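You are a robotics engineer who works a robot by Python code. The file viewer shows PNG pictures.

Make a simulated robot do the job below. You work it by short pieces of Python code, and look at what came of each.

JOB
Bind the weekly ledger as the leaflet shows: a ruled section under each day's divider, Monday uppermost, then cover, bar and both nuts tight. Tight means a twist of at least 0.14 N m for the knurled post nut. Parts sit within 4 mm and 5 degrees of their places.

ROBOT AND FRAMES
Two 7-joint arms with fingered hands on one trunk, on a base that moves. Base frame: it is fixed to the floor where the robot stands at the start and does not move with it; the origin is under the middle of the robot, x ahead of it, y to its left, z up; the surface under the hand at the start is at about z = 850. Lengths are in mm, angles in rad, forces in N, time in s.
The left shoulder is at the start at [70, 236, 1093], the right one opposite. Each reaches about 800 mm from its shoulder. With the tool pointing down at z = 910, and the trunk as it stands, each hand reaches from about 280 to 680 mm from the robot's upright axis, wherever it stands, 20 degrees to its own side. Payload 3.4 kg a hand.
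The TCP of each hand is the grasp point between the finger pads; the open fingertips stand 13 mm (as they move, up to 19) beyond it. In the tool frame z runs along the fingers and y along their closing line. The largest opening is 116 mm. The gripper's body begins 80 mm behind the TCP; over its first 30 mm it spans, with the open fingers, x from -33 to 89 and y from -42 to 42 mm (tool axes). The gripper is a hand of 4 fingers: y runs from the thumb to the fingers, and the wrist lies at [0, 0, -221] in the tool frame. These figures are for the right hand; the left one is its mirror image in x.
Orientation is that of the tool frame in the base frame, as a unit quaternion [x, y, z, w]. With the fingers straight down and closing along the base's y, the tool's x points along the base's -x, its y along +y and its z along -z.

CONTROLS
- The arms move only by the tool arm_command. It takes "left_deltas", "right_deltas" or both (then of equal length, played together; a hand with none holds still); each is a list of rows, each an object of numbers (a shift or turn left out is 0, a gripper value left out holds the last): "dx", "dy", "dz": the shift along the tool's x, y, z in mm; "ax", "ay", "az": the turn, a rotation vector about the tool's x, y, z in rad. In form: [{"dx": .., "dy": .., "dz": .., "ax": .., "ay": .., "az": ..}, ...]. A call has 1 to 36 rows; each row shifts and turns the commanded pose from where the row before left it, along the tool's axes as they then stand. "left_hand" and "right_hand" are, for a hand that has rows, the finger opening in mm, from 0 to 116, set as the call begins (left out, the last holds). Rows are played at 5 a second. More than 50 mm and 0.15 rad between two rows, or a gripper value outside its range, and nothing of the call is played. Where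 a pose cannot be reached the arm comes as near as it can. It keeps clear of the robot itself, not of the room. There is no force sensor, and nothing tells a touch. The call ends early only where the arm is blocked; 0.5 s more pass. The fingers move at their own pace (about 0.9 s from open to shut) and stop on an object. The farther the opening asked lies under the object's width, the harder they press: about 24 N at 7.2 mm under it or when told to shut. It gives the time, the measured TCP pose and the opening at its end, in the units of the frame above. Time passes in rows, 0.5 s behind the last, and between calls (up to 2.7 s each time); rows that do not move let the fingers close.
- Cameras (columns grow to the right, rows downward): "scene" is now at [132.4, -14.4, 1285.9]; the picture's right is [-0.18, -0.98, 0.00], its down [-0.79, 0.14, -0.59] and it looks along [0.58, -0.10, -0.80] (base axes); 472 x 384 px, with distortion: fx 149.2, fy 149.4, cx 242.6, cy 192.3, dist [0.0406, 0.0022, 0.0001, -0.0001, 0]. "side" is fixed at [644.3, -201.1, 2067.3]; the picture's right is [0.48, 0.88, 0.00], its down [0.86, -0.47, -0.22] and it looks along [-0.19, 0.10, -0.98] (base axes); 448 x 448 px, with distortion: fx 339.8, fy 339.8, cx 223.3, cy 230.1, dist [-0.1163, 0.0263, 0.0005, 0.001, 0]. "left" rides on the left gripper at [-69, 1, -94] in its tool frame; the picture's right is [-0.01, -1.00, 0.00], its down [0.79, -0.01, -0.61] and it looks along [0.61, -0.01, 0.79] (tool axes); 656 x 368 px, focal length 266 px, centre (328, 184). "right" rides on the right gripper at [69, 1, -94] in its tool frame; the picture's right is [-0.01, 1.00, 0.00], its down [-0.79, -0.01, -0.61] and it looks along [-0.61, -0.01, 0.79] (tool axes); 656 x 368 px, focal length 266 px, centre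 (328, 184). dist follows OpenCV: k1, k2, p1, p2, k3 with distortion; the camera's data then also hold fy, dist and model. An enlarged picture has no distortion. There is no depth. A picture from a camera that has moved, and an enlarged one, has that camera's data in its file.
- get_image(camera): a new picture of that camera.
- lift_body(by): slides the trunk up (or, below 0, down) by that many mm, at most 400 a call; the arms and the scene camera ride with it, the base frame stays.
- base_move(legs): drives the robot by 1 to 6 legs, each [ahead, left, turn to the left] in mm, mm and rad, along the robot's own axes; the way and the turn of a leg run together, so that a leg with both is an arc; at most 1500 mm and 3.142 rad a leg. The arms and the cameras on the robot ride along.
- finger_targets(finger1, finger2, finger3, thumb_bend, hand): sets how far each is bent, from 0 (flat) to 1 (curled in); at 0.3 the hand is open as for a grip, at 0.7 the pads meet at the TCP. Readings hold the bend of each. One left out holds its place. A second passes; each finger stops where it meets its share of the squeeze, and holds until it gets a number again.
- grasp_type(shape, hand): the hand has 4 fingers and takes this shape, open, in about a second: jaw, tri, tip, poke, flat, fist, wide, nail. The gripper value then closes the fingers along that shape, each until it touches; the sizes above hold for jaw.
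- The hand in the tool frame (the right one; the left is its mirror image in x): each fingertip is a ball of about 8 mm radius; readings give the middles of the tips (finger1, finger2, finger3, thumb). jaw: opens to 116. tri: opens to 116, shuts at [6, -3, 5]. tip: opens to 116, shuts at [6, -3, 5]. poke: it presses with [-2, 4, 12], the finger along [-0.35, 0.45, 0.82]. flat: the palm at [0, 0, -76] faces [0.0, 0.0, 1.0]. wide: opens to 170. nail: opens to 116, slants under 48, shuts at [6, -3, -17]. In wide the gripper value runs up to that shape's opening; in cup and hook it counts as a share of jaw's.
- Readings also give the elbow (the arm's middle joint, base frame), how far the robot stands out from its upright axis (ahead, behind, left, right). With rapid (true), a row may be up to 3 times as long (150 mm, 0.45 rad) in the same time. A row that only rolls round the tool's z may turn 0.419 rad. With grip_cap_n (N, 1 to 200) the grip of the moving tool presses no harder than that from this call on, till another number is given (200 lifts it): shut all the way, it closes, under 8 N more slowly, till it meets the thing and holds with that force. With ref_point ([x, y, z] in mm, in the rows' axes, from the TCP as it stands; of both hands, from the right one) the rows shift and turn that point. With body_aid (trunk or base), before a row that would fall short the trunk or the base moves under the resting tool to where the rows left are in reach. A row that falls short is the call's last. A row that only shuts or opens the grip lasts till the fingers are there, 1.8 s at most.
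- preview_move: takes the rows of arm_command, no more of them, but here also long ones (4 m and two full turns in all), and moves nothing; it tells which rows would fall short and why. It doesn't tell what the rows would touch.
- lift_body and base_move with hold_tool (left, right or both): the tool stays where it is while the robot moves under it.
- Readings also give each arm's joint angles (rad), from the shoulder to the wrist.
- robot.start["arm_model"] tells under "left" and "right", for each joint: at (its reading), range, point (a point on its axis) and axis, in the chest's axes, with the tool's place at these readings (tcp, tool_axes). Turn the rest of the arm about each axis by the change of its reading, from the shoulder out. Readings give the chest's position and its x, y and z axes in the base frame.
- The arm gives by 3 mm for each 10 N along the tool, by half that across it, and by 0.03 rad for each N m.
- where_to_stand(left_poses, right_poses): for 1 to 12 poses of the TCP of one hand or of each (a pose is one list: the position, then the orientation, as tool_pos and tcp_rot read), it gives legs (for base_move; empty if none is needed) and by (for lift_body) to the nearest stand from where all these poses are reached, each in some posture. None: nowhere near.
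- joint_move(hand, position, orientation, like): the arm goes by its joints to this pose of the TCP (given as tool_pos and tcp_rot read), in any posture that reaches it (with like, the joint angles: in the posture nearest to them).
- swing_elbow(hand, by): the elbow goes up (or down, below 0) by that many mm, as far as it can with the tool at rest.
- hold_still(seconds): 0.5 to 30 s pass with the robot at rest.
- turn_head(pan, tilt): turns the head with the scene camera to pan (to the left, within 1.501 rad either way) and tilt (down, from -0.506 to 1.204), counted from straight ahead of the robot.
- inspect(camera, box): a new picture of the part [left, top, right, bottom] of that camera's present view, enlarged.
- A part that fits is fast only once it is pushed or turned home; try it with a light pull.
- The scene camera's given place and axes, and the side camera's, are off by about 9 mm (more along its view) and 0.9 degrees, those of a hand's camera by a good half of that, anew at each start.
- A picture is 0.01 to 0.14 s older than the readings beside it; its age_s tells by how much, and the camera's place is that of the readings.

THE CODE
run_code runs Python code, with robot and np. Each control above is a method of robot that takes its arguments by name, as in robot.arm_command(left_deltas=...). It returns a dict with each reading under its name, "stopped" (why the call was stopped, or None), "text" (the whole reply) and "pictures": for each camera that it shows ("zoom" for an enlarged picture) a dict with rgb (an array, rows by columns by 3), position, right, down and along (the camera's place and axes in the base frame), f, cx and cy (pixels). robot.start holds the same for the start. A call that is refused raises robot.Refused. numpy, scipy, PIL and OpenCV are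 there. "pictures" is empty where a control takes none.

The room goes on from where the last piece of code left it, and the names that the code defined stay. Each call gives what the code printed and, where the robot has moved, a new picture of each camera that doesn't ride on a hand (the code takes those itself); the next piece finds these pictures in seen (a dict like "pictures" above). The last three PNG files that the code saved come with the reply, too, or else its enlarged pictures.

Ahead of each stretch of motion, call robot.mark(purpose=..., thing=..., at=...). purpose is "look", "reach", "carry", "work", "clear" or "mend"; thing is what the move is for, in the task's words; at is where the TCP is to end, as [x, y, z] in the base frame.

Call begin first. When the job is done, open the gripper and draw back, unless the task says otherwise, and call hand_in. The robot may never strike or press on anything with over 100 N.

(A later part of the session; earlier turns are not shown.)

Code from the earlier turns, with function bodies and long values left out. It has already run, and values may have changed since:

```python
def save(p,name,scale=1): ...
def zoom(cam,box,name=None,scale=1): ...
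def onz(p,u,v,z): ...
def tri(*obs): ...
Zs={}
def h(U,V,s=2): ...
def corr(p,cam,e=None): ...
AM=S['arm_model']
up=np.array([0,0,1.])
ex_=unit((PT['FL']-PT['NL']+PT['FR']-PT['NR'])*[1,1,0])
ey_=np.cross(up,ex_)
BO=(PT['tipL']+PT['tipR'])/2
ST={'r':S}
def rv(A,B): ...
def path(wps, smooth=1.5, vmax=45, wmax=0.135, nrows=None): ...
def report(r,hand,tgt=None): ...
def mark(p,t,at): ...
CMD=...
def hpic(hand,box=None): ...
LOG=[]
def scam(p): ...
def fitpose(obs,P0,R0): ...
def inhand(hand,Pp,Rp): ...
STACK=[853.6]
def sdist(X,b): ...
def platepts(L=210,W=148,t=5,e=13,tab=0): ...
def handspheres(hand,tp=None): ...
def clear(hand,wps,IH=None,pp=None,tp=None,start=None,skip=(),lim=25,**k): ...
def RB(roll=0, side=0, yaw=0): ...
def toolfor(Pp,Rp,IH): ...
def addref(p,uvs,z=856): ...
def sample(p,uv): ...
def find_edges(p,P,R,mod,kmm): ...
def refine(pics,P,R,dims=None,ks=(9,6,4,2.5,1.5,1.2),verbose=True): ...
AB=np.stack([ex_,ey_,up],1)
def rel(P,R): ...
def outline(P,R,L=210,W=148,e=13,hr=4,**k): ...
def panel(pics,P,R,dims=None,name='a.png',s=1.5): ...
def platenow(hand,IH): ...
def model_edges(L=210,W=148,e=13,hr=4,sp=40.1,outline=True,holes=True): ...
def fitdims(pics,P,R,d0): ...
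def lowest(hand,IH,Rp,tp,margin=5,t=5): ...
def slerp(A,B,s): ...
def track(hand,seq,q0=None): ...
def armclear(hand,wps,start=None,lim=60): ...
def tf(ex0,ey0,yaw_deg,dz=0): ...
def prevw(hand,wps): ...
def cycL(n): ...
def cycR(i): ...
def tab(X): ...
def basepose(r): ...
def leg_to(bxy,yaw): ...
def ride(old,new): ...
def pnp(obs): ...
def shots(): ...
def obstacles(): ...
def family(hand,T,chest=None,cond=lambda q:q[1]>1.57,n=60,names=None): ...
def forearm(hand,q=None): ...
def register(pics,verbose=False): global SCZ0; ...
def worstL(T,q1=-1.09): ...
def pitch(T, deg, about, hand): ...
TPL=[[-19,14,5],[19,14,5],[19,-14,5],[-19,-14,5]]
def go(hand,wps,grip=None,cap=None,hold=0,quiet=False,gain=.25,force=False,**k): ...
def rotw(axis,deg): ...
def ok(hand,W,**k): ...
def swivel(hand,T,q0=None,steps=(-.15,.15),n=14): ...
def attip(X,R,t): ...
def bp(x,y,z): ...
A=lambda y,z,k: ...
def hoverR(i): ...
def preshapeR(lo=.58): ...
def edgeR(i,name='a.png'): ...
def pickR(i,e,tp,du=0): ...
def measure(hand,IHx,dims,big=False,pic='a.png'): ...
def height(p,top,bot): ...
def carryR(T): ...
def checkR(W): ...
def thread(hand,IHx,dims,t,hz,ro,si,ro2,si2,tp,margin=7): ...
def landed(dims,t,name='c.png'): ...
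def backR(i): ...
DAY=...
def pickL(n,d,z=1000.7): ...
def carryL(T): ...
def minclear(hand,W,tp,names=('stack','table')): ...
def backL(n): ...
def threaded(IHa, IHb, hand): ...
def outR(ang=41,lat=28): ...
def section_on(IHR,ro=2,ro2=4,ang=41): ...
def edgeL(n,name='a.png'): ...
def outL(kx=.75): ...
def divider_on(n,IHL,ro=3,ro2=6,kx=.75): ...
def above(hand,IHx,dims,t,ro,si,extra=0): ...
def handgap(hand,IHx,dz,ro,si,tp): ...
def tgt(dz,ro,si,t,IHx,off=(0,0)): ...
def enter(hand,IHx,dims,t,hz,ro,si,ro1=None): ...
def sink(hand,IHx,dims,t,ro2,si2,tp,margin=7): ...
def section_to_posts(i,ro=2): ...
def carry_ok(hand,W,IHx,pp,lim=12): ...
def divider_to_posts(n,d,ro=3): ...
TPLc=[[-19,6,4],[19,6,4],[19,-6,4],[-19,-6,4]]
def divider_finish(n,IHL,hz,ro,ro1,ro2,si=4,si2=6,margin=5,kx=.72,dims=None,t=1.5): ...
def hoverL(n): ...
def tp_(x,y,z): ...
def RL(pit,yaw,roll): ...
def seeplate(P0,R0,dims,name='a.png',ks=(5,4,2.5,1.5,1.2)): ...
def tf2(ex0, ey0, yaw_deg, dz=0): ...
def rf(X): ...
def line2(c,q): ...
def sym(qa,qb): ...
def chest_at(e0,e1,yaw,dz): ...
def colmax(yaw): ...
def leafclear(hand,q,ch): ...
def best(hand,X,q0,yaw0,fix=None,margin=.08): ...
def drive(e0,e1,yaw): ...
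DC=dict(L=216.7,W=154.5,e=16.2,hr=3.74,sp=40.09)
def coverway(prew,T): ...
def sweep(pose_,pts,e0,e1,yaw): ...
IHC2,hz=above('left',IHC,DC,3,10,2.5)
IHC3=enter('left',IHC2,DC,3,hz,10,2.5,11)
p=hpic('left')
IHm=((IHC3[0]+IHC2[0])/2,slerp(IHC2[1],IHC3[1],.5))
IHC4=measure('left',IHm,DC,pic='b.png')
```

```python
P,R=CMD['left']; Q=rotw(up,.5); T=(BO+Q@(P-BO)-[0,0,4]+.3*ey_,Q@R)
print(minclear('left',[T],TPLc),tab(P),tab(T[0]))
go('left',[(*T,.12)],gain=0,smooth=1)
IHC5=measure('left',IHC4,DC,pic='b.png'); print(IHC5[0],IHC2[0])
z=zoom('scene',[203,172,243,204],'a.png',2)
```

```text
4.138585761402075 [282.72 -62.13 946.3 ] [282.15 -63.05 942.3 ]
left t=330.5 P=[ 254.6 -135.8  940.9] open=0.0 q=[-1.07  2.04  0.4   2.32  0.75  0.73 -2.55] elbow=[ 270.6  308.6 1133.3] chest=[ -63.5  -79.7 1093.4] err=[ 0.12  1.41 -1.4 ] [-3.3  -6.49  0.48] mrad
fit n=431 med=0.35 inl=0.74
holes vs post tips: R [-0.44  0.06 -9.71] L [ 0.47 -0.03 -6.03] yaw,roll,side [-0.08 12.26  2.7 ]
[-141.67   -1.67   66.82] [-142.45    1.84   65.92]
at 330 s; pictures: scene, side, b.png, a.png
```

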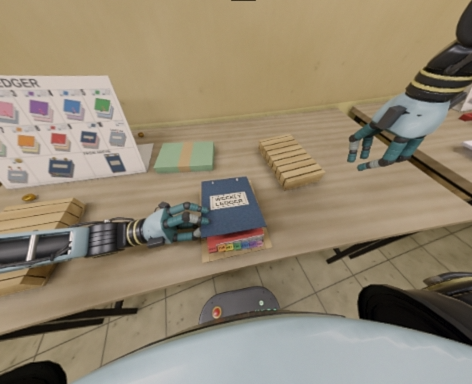

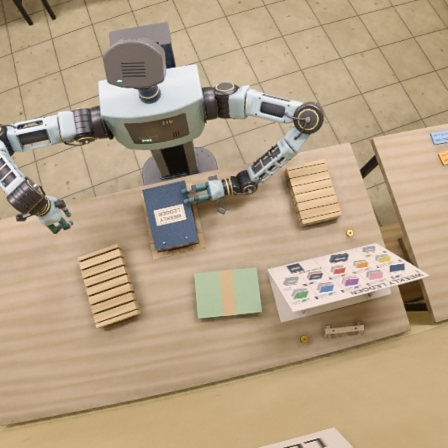

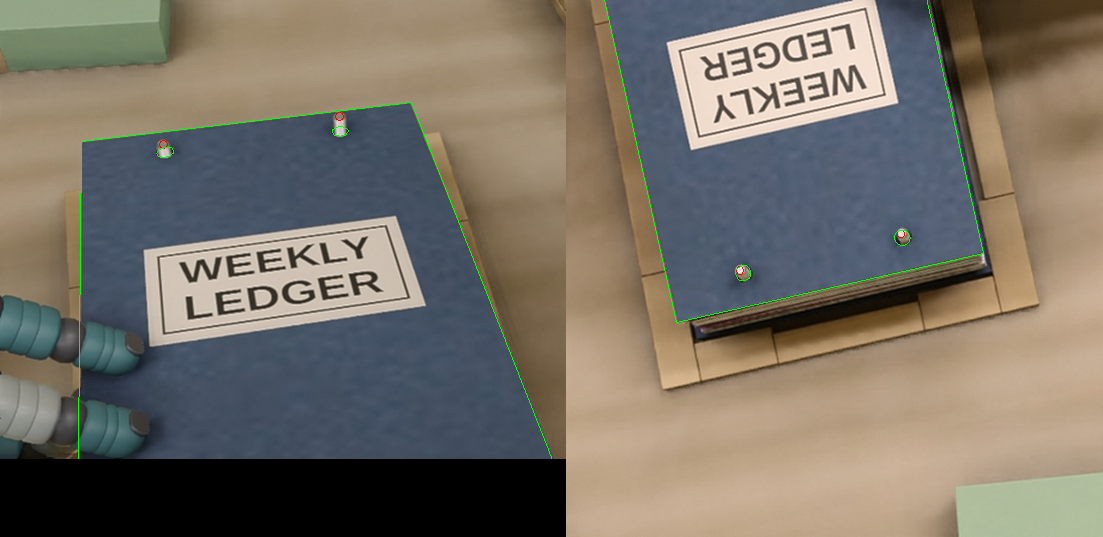

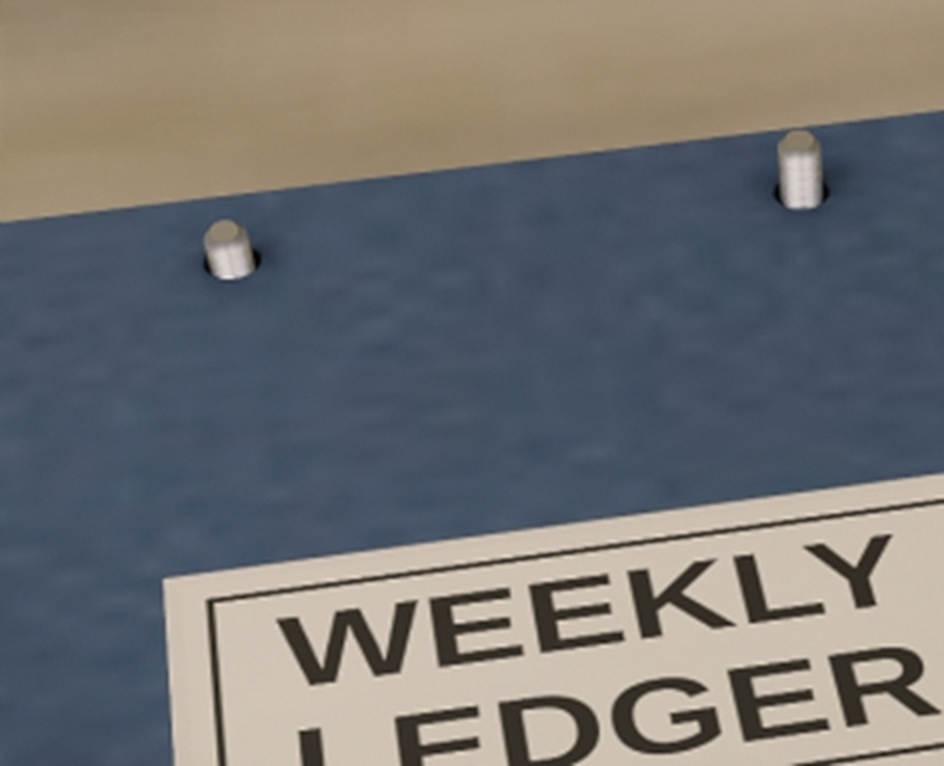

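```python
T0=CMD['left']; X=pitch(T0,7,T0[0],'left'); T1=(X[0]-31*ex_+1*ey_-[0,0,1],X[1])
TPm=[[-19,10.5,4.5],[19,10.5,4.5],[19,-10.5,4.5],[-19,-10.5,4.5]]
W=[(*T1,.4)]
print(minclear('left',W,TPm),ok('left',W)); q=track('left',path([T0,T1],nrows=4))[-1]; print(q,forearm('left',q))
tt=np.array(TPm)@T1[1].T+T1[0]; print([((t-BO)@AB).round(1) for t in tt])
mark('clear','cover',T1[0])
go('left',W,grip=4.5,gain=.2,smooth=1)
pics=shots(); Pp,Rp=refine(pics,BO+[0,0,-10],RB(11,2),DC,ks=(6,4,2.5,1.5,1.2)); rel(Pp,Rp); panel(pics[:2],Pp,Rp,DC,name='a.png',s=1.4)
save(hpic('left'),'b.png',1.5)
```

```text
1.229467439391593 every row is in reach
[-0.84  1.98  0.22  2.47  0.69  0.56 -2.49] {}
[array([-154.2,   62.9,    7.7]), array([-191.1,   61.1,   16.7]), array([-186.,   59.,   37.]), array([-149.2,   60.8,   28. ])]
left t=331.7 P=[ 226.4 -127.   941. ] open=5.2 q=[-0.82  1.97  0.2   2.48  0.69  0.56 -2.5 ] elbow=[ 249.9  327.8 1148.3] chest=[ -64.9  -80.5 1093.3] err=[ 1.49  0.84 -0.3 ] [-1.59 -4.52  8.96] mrad
fit n=427 med=0.28 inl=0.76
holes vs post tips: R [ -0.17   0.92 -10.51] L [-1.4   0.86 -7.68] yaw,roll,side [ 1.25 10.11  2.06]
at 332 s; pictures: scene, side, a.png, b.png
```

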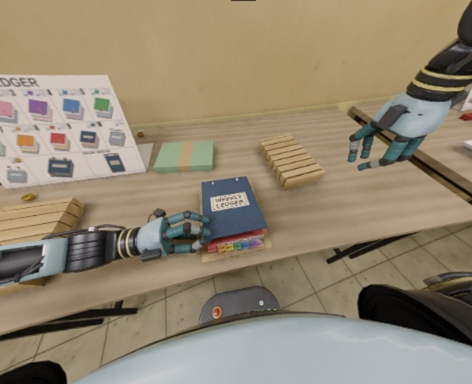

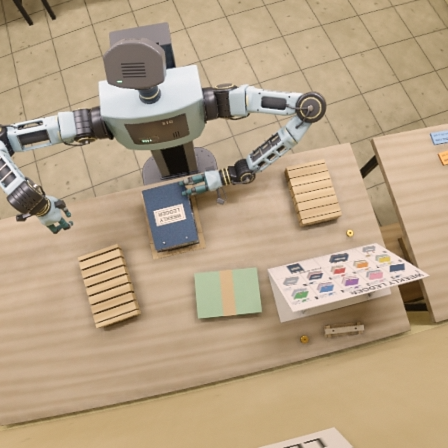

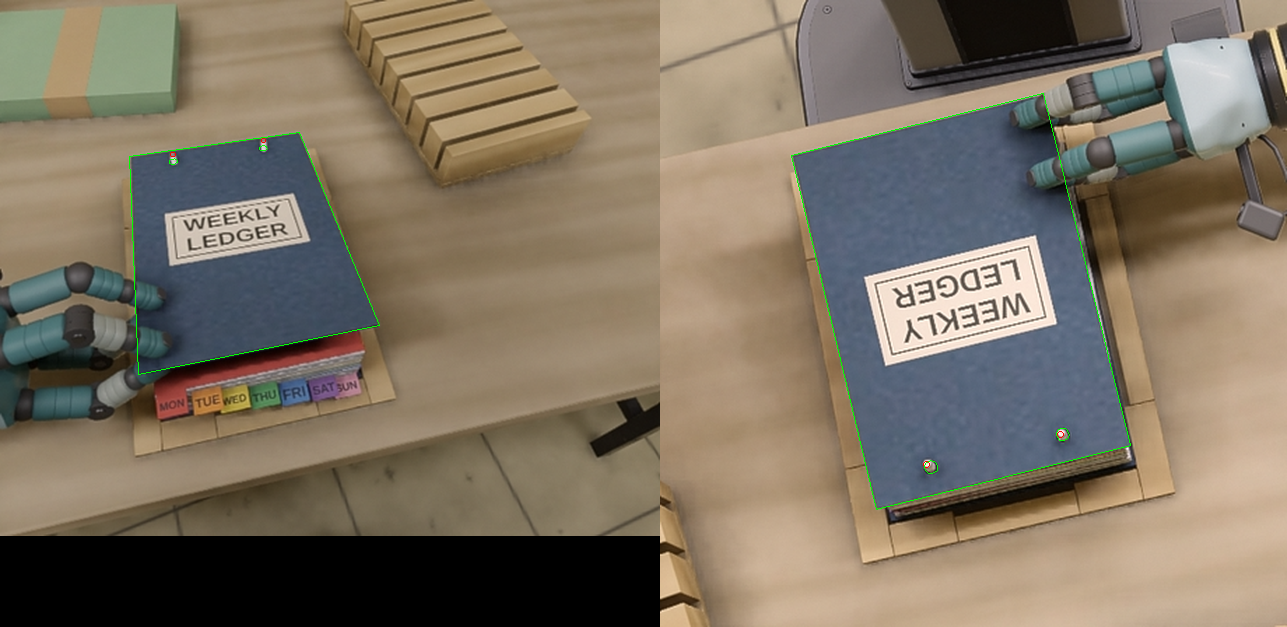

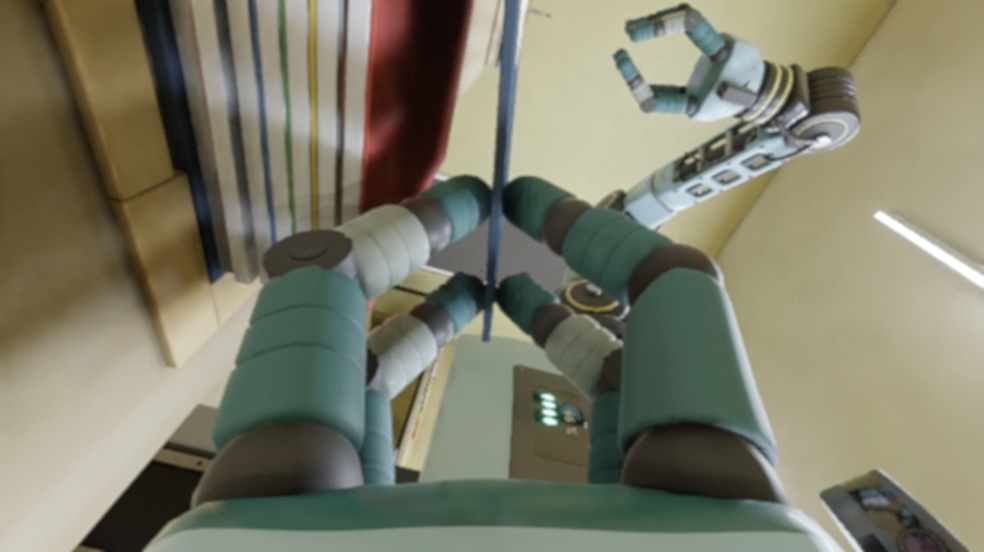

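```python
T=CMD['left']; TPm=[[-19,12,4.7],[19,12,4.7],[19,-12,4.7],[-19,-12,4.7]]
def outC(drop):
    W=[]
    for a,bx,by,f,k,yw in [(8,2,3,.3,.6,1),(13,5,11,.85,.4,3),(16,7,22,1,.3,5),(18,6,45,.6,.5,8)]:
        X=pitch(T,a,T[0],'left'); W.append((X[0]-bx*ex_+by*ey_-[0,0,drop*f],rotw(up,-yw)@X[1],k))
    return W
for drop in (16,13,10,7,4):
    W=outC(drop); hs=handspheres('left',TPm); B=obstacles()
    print(drop,[round(float((sdist(hs[:,:3]@R.T+P,B['stack'])-hs[:,3]).min()),1) for P,R in path([T]+W,nrows=10,smooth=1)])
W=outC(13); print(ok('left',W)); print([forearm('left',q) for q in track('left',[w[:2] for w in W])],track('left',[w[:2] for w in W])[-1])
for w in W: print([((t-BO)@AB).round(0) for t in (np.array(TPm)@w[1].T+w[0])[:2]])
```

```text
16 [5.1, 5.2, 5.7, 4.5, 3.3, 2.2, 3.4, 10.0, 23.2, 28.9]
13 [5.3, 5.6, 6.4, 5.9, 5.1, 4.8, 5.7, 11.5, 24.1, 29.7]
10 [5.4, 6.0, 7.1, 7.3, 6.9, 7.4, 8.2, 13.2, 25.1, 30.5]
7 [5.5, 6.5, 7.8, 8.8, 8.8, 10.0, 10.7, 15.2, 26.2, 31.4]
4 [5.6, 6.9, 8.5, 10.2, 10.8, 12.5, 13.4, 17.3, 27.4, 32.3]
every row is in reach
[{}, {}, {}, {}] [-0.37  2.34 -0.11  2.47  0.57  0.7  -2.24]
[array([-156.,   68.,    2.]), array([-193.,   66.,   11.])]
[array([-159.,   77.,   -5.]), array([-196.,   75.,    3.])]
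[array([-161.,   88.,   -7.]), array([-198.,   87.,    1.])]
[array([-160.,  111.,   -2.]), array([-197.,  112.,    6.])]
at 332 s; pictures: scene, side
```

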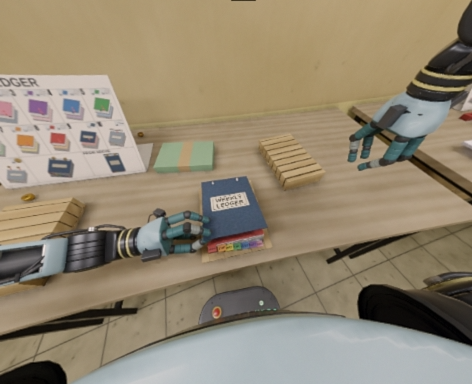

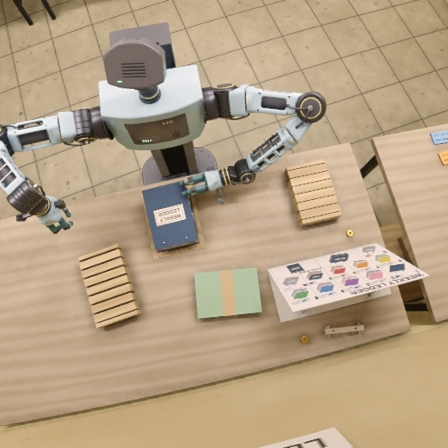

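```python
def outC(drop):
    W=[]
    for a,bx,by,f,k,yw in [(8,2,3,.3,.6,0),(13,4,11,.85,.4,0),(16,5,22,1,.3,1),(18,3,48,.5,.5,6)]:
        X=pitch(T,a,T[0],'left'); W.append((X[0]-bx*ex_+by*ey_-[0,0,drop*f],rotw(up,-yw)@X[1],k))
    return W
W=outC(13); print(ok('left',W),minclear('left',W,TPm))
mark('clear','cover',W[-1][0]); go('left',W,grip=8.5,gain=.2,smooth=1)
Pp,Rp=landed(DC,3)
z=zoom('scene',[203,172,243,204],'a.png',2)
```

```text
left hand would fall short: row 3, 5 (row 3: joint 4 at its end (1 is at the shoulder); short by 4.0 mm and 0.052 rad; another posture of the arm reaches the last pose; with body_aid the robot looks for a place from which the rows are in reach) 5.026125899857794
Traceback (most recent call last):
  File "code123", line 7, in <module>
    mark('clear','cover',W[-1][0]); go('left',W,grip=8.5,gain=.2,smooth=1)
                                    ~~^^^^^^^^^^^^^^^^^^^^^^^^^^^^^^^^^^^^
  File "code43", line 7, in go
    if 'every row is in reach' not in t and not force: raise RuntimeError(t)
                                                       ^^^^^^^^^^^^^^^^^^^^^
RuntimeError: left hand would fall short: row 3, 5 (row 3: joint 4 at its end (1 is at the shoulder); short by 4.0 mm and 0.07 rad; another posture of the arm reaches the last pose; with body_aid the robot looks for a place from which the rows are in reach)
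left fingertips at the last pose, as now bent (base frame): [[252.0, -84.0, 922.0], [216.0, -75.0, 929.0], [217.0, -83.0, 945.0], [252.0, -92.0, 938.0]]
at 332 s; pictures: scene, side
```

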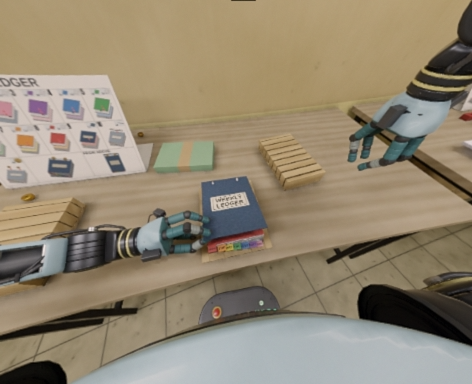

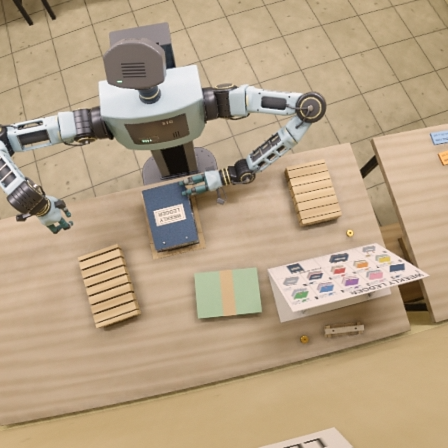

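```python
def outC(drop,ka,ky):
    W=[]
    for a,bx,by,f,k,yw in [(8,1,3,.3,.6,.5),(13,3,11,.85,.4,1.5),(15,3,22,1,.3,3.5),(15,-4,48,.5,.5,9)]:
        X=pitch(T,a*ka,T[0],'left'); W.append((X[0]-bx*ex_+by*ey_-[0,0,drop*f],rotw(up,-yw*ky)@X[1],k))
    return W
for drop,ka,ky in [(12,1,1),(11,.7,1),(10,.5,1),(9,.3,1),(10,.5,.5),(9,.3,.3)]:
    W=outC(drop,ka,ky); print(drop,ka,ky,ok('left',W,smooth=1)[:60],round(minclear('left',W,TPm),1),[round(q[3],2) for q in track('left',[w[:2] for w in W])],[((t-BO)@AB).round(0) for t in (np.array(TPm)@W[1][1].T+W[1][0])[:2]])
print(AM['left']['range'])
```

```text
12 1 1 every row is in reach 5.3 [np.float64(2.51), np.float64(2.51), np.float64(2.51), np.float64(2.41)] [array([-157.,   77.,   -4.]), array([-194.,   75.,    4.])]
11 0.7 1 every row is in reach 5.2 [np.float64(2.5), np.float64(2.51), np.float64(2.48), np.float64(2.38)] [array([-157.,   76.,   -3.]), array([-194.,   74.,    5.])]
10 0.5 1 every row is in reach 5.1 [np.float64(2.49), np.float64(2.49), np.float64(2.46), np.float64(2.36)] [array([-157.,   76.,   -2.]), array([-194.,   74.,    6.])]
9 0.3 1 every row is in reach 4.8 [np.float64(2.48), np.float64(2.47), np.float64(2.44), np.float64(2.34)] [array([-157.,   75.,   -2.]), array([-194.,   73.,    7.])]
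10 0.5 0.5 every row is in reach 5.1 [np.float64(2.49), np.float64(2.5), np.float64(2.49), np.float64(2.41)] [array([-157.,   76.,   -2.]), array([-194.,   73.,    6.])]
9 0.3 0.3 every row is in reach 4.9 [np.float64(2.48), np.float64(2.49), np.float64(2.47), np.float64(2.42)] [array([-157.,   75.,   -2.]), array([-194.,   73.,    7.])]
[[-1.15192, 2.96706], [-0.40143, 2.56563], [-2.56563, 2.56563], [0.03491, 2.51327], [-2.86234, 2.86234], [-2.00713, 2.00713], [-3.00197, 3.00197]]
at 332 s; pictures: scene, side
```

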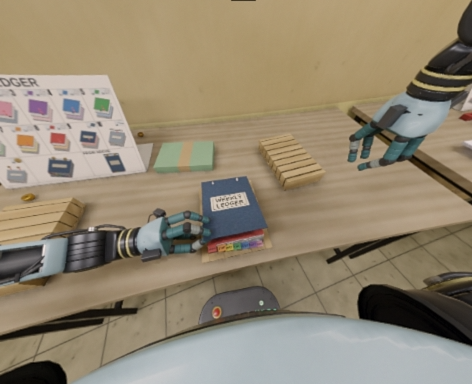

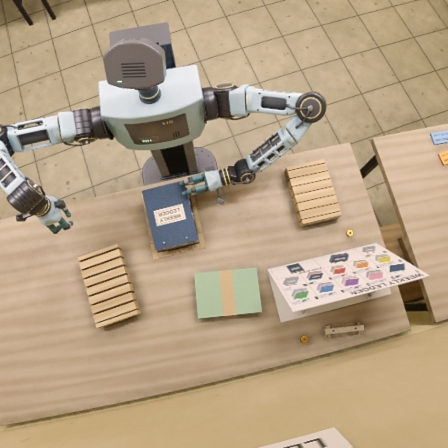

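```python
W=outC(10,.5,.8)
mark('clear','cover',W[-1][0]); go('left',W,grip=8,gain=.2,smooth=1)
Pp,Rp=landed(DC,3)
z=zoom('scene',[203,172,243,204],'a.png',2)
```

```text
left t=333.2 P=[242.1 -82.3 935.1] open=8.7 q=[-0.51  2.17 -0.09  2.39  0.53  0.78 -2.3 ] elbow=[ 238.3  307.6 1213.2] chest=[ -65.   -80.  1094.5] err=[ 0.02  0.25 -1.14] [-0.08 -2.09  6.69] mrad
fit n=427 med=0.25 inl=0.76
holes vs post tips: R [ -0.8    1.11 -14.22] L [ -0.71   1.11 -14.07] yaw,roll,side [-0.06 -0.36  0.11]
centre offset [-0.75  1.21] top z 904.3085225325622 903.1014788131943
at 333 s; pictures: scene, side, c.png, a.png
```

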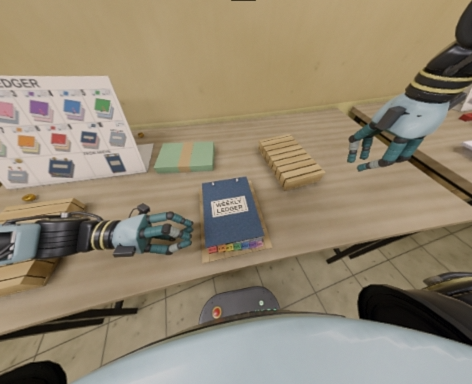

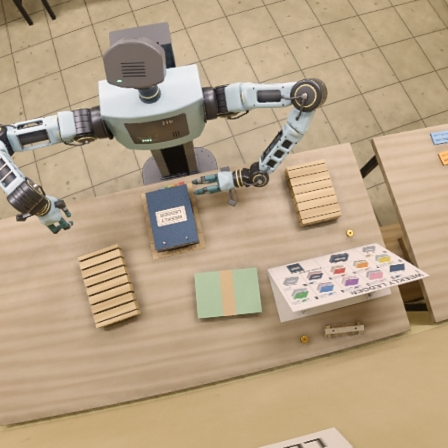

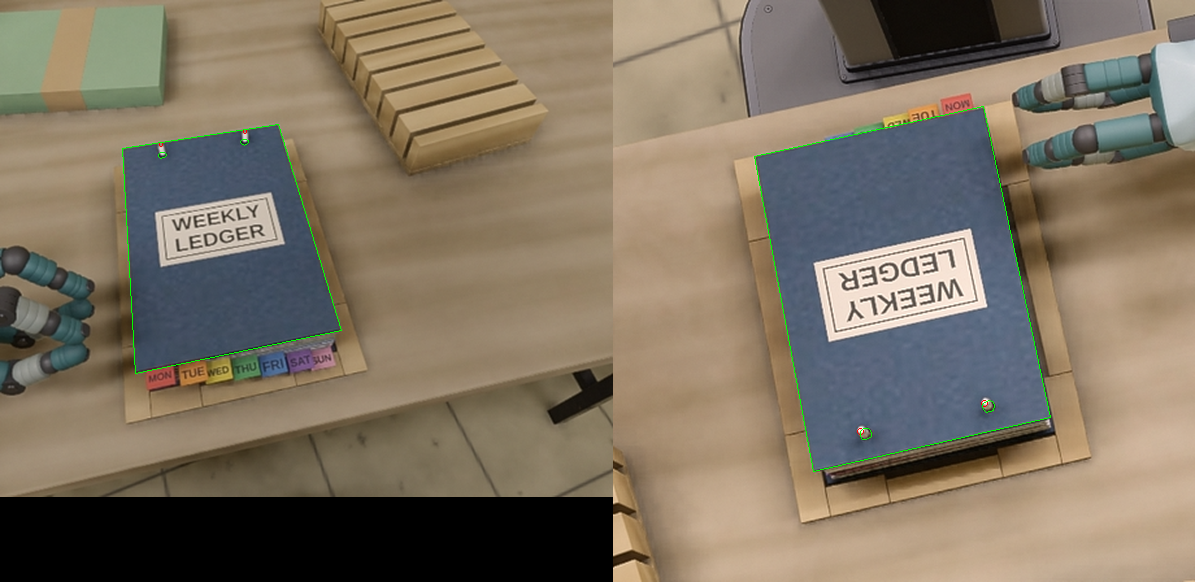

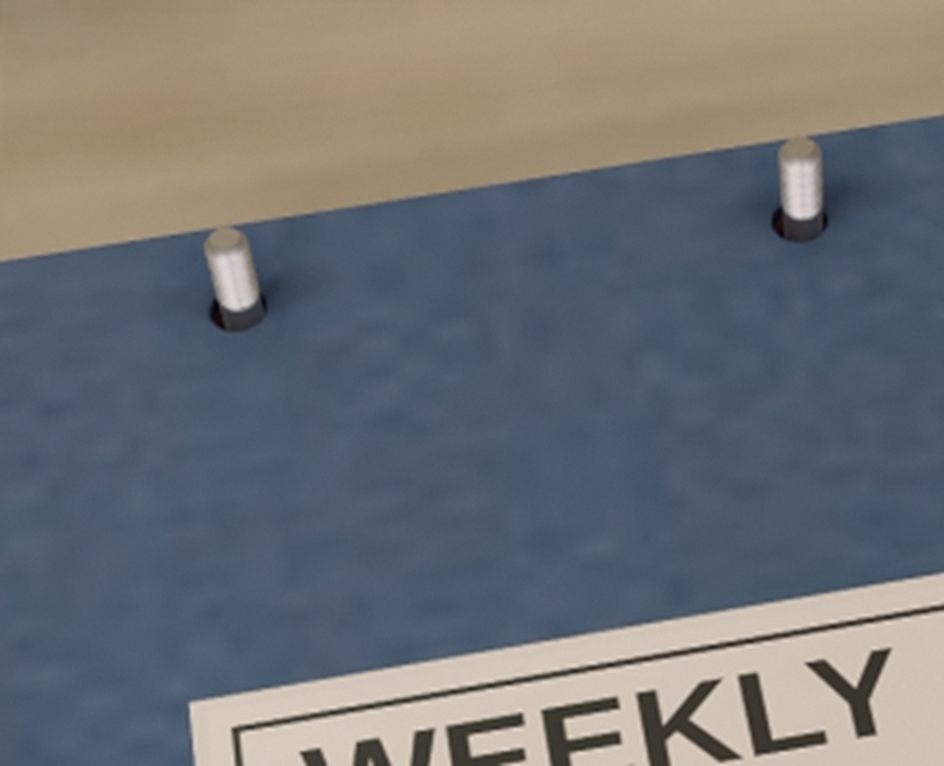

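```python
STACK[0]=903.7; DAY['cover']='cover'
Zs['side_bar']=zoom('side',[295,295,370,370],'a.png',3)
Zs['side_n1']=zoom('side',[312,195,387,270],'b.png',2)
Zs['sc_leaf']=zoom('scene',[0,120,150,215],'c.png',3)
print(Zs['side_bar']['f'])
```

```text
1896.0
at 333 s; pictures: a.png, b.png, c.png
```

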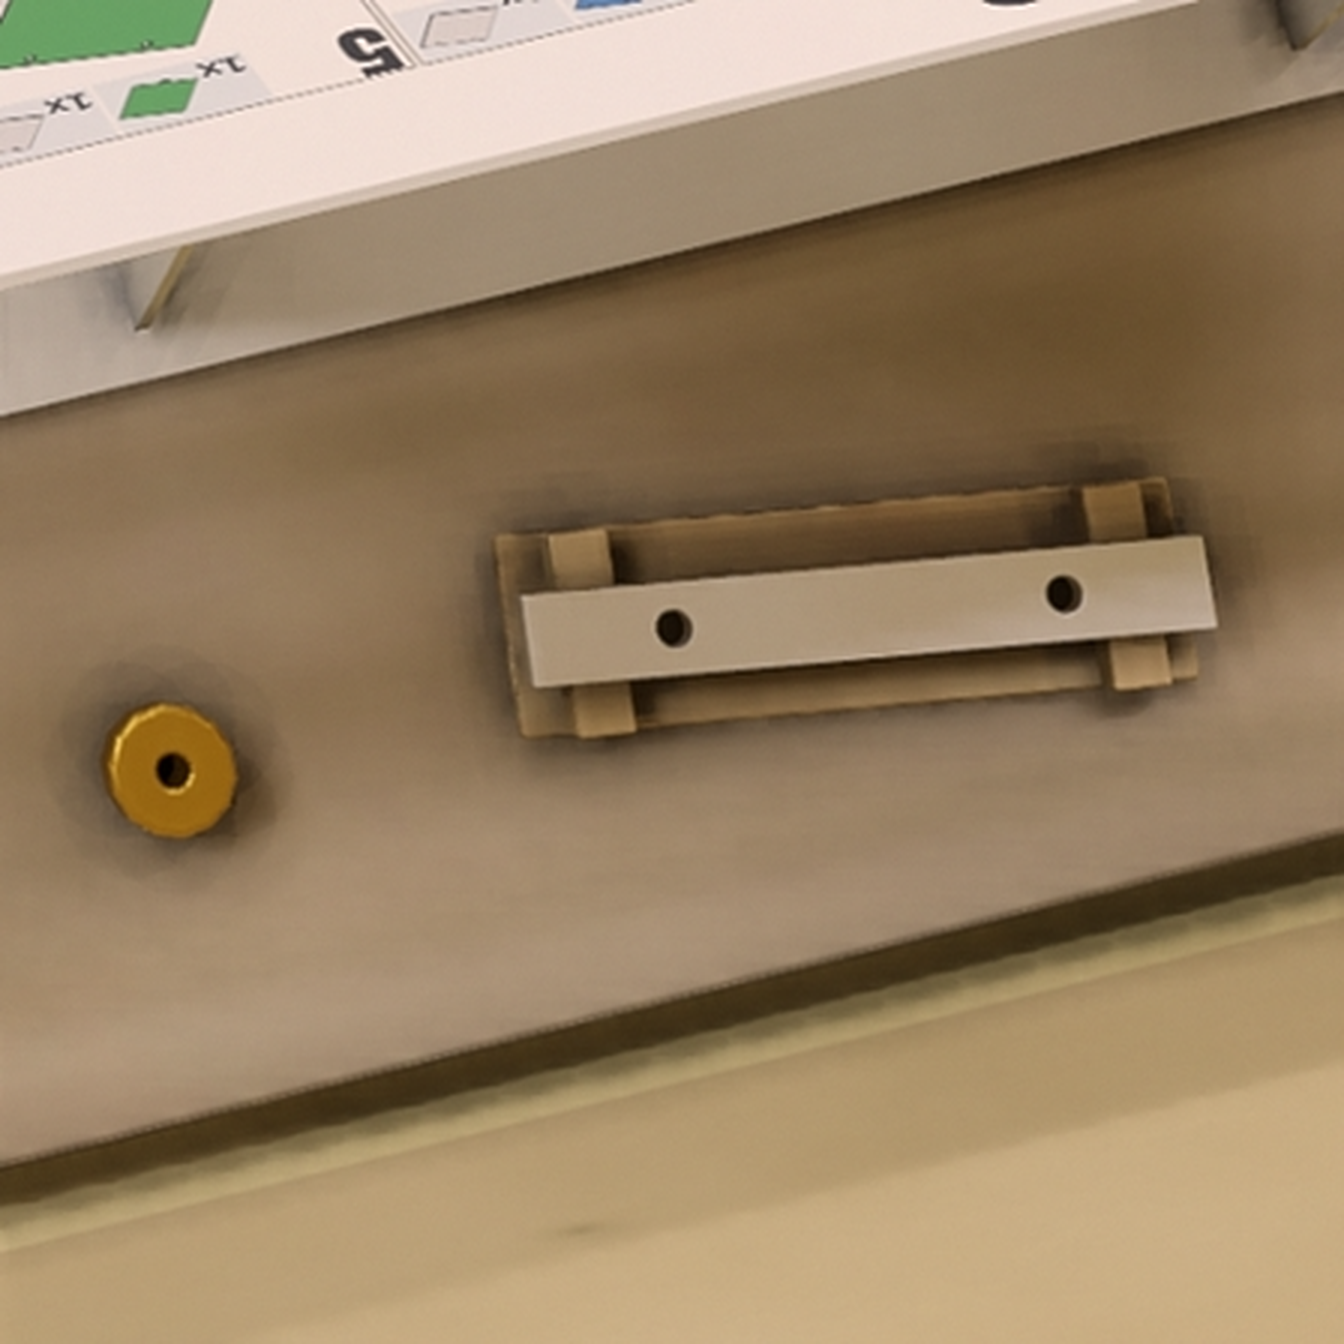

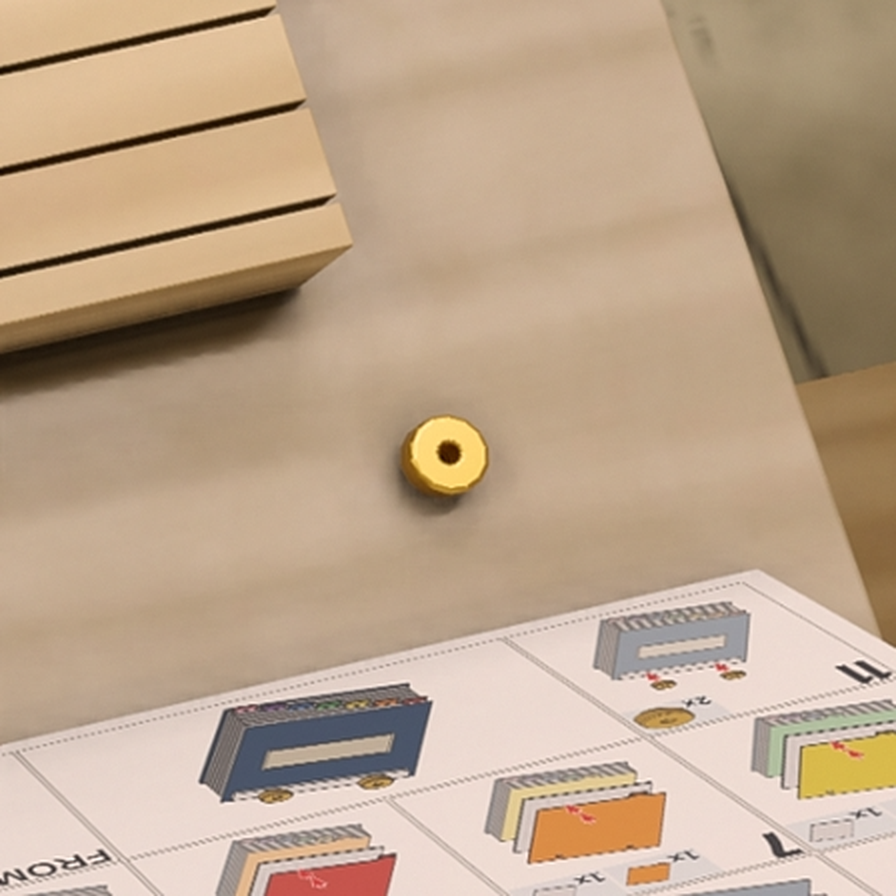

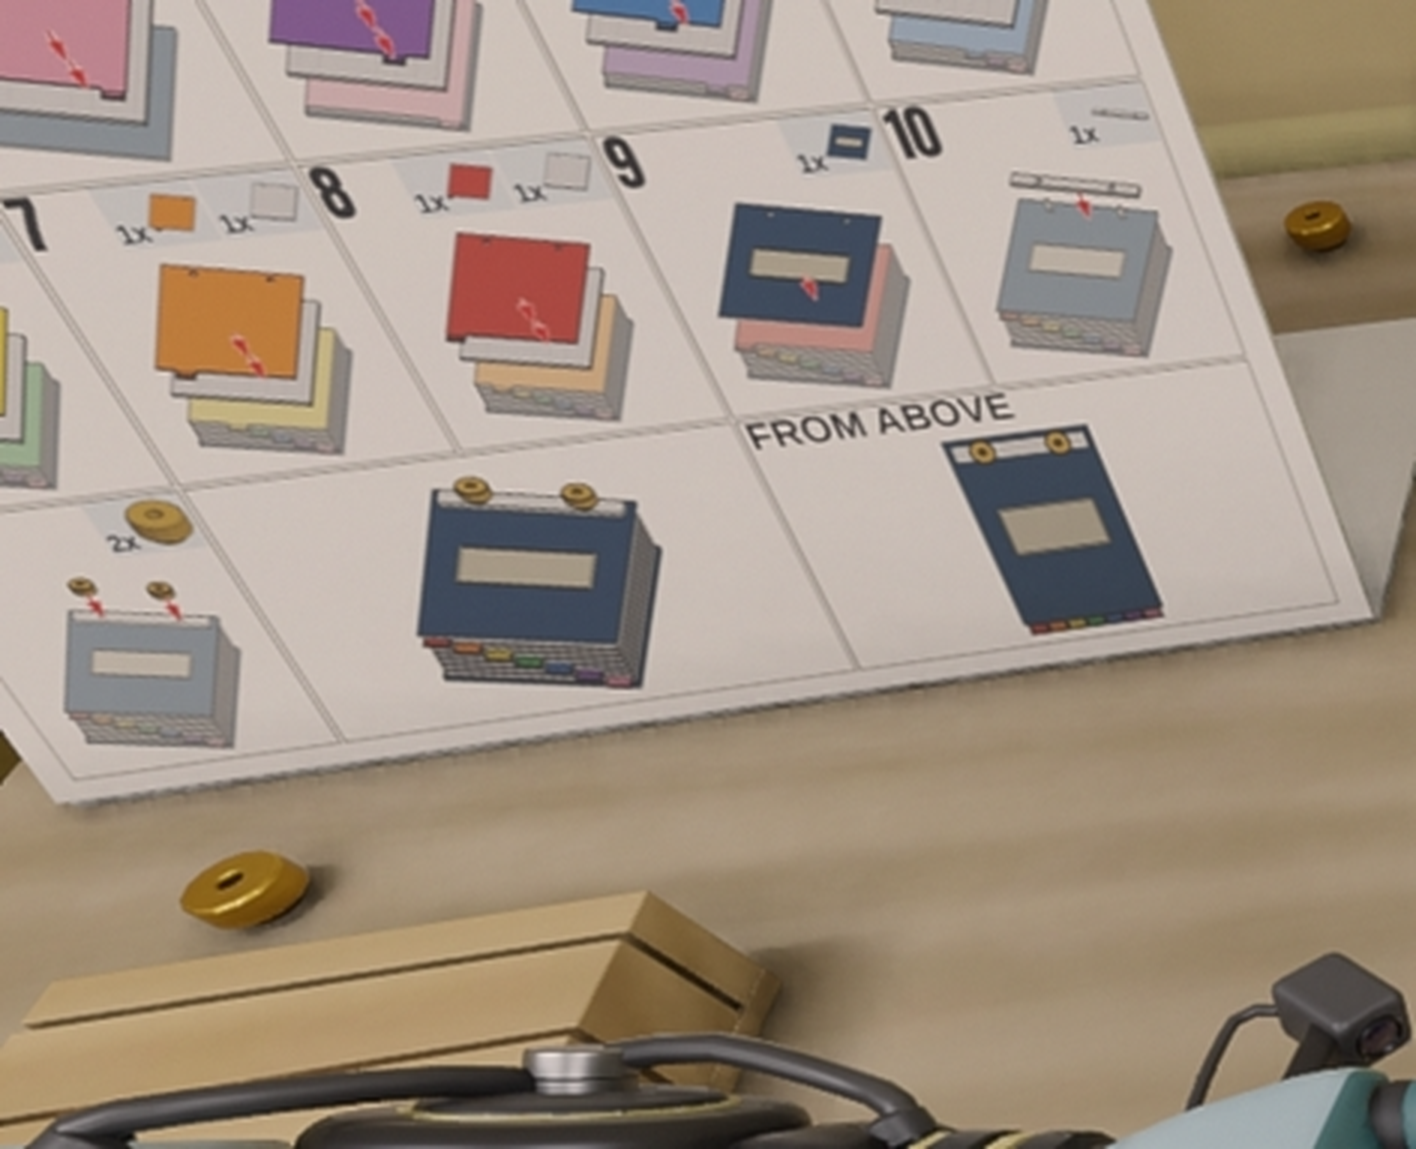

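```python
pb=corr(Zs['side_bar'],'side'); pn=corr(Zs['side_n1'],'side'); ps=scam(Zs['sc_leaf'])
cr=np.array([onz(pb,*h(u,v,3),853) for u,v in [(497,536),(1166,478),(1197,677),(521,736)]]); print('cradle',[tab(x) for x in cr],tab(cr.mean(0)),np.linalg.norm(cr[1]-cr[0]),np.linalg.norm(cr[2]-cr[1]))
for z in (865,870,875,880,885):
    bc=np.array([onz(pb,*h(u,v,3),z) for u,v in [(521,596),(1200,536),(1216,628),(534,687)]]); hl=np.array([onz(pb,*h(u,v,3),z) for u,v in [(674,628),(1064,594)]])
    su=np.array([onz(pb,*h(u,v,3),z-4) for u,v in [(549,535),(1141,484),(1171,685),(577,738)]])
    print(z,tab(bc.mean(0)),tab(su.mean(0)),np.linalg.norm(bc[1]-bc[0]).round(1),np.linalg.norm(bc[2]-bc[1]).round(1),np.linalg.norm(hl[1]-hl[0]).round(1),[tab(x) for x in hl])
N2,e=tri((pb,*h(175,770,3)),(ps,*h(1315,214,3))); print('nut2',N2,tab(N2),e)
N1,e=tri((pn,*h(449.5,453,2)),(ps,*h(230,881,3))); print('nut1',N1,tab(N1),e)
for z in (862,):
    print(np.linalg.norm(onz(pb,*h(106,770,3),z)-onz(pb,*h(237,770,3),z)),np.linalg.norm(onz(pn,*h(409,453,2),z)-onz(pn,*h(489,453,2),z)))
print('leaflet top', [tab(onz(pb,*h(u,v,3),1117)) for u,v in [(0,290),(1200,0)]], 'base back',[tab(onz(pb,*h(u,v,3),853)) for u,v in [(0,415),(1344,93)]],'table back',[tab(onz(pb,*h(u,v,3),850)) for u,v in [(0,1167),(1344,833)]])
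Zs['sc_n1']=zoom('scene',[10,180,50,212],'a.png',2); Zs['sc_n2']=zoom('scene',[120,120,160,152],'b.png',2)
```

```text
cradle [array([824.04, 312.02, 853.  ]), array([844.07, 450.22, 853.  ]), array([883.08, 444.01, 853.  ]), array([862.98, 305.39, 853.  ])] [853.54 377.91 853.  ] 139.6409231455548 39.50487941577482
865 [853.84 378.18 865.  ] [853.75 377.91 861.  ] 140.1 18.1 80.3 [array([848.01, 338.68, 865.  ]), array([859.52, 418.15, 865.  ])]
870 [853.11 376.54 870.  ] [853.02 376.28 866.  ] 139.5 18.0 80.0 [array([847.31, 337.2 , 870.  ]), array([858.77, 416.34, 870.  ])]
875 [852.39 374.9  875.  ] [852.3  374.64 871.  ] 138.9 18.0 79.6 [array([846.6 , 335.73, 875.  ]), array([858.02, 414.54, 875.  ])]
880 [851.66 373.26 880.  ] [851.57 373.01 876.  ] 138.3 17.9 79.3 [array([845.9 , 334.25, 880.  ]), array([857.27, 412.73, 880.  ])]
885 [850.93 371.62 885.  ] [850.85 371.38 881.  ] 137.7 17.8 79.0 [array([845.2 , 332.77, 885.  ]), array([856.52, 410.93, 885.  ])]
nut2 [882.88  -8.62 864.41] [852.13 231.15 864.41] [1.0, 1.0]
nut1 [643.1  338.36 864.64] [527.23 500.09 864.64] [0.1, 0.1]
26.598893802059052 25.69303495604454
leaflet top [array([ 737.2,  172.8, 1117. ]), array([ 736.89,  378.3 , 1117.  ])] base back [array([777.72, 218.62, 853.  ]), array([778.14, 511.18, 853.  ])] table back [array([919.57, 179.44, 850.  ]), array([919.49, 464.8 , 850.  ])]
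at 333 s; pictures: a.png, b.png
```

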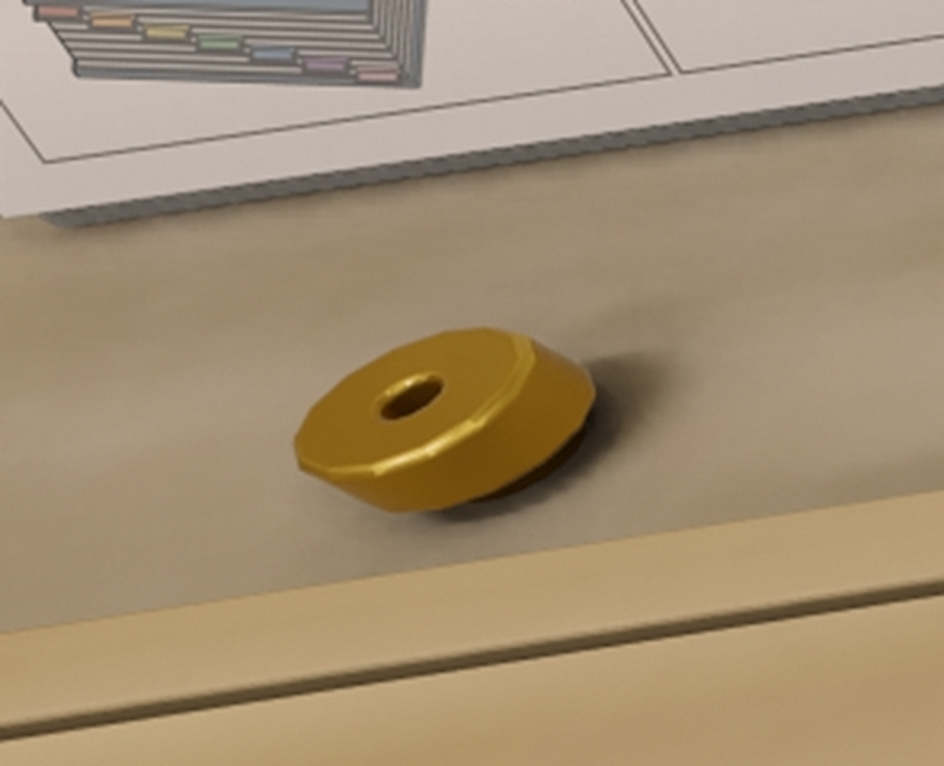

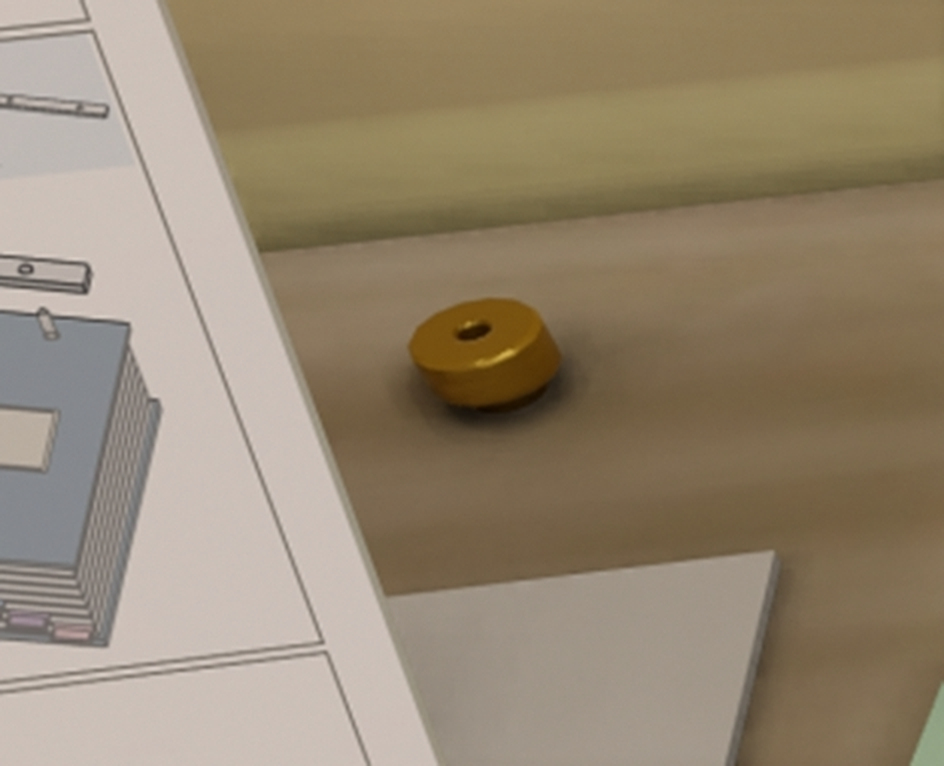

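```python
Zs['sc_foot']=zoom('scene',[0,240,300,384],'a.png',2.5)
Zs['si_base']=zoom('side',[60,0,448,260],'b.png',2.5)
print(Zs['sc_foot']['rgb'].shape,Zs['si_base']['rgb'].shape)
```

```text
(383, 472, 3) (448, 448, 3)
at 333 s; pictures: a.png, b.png
```

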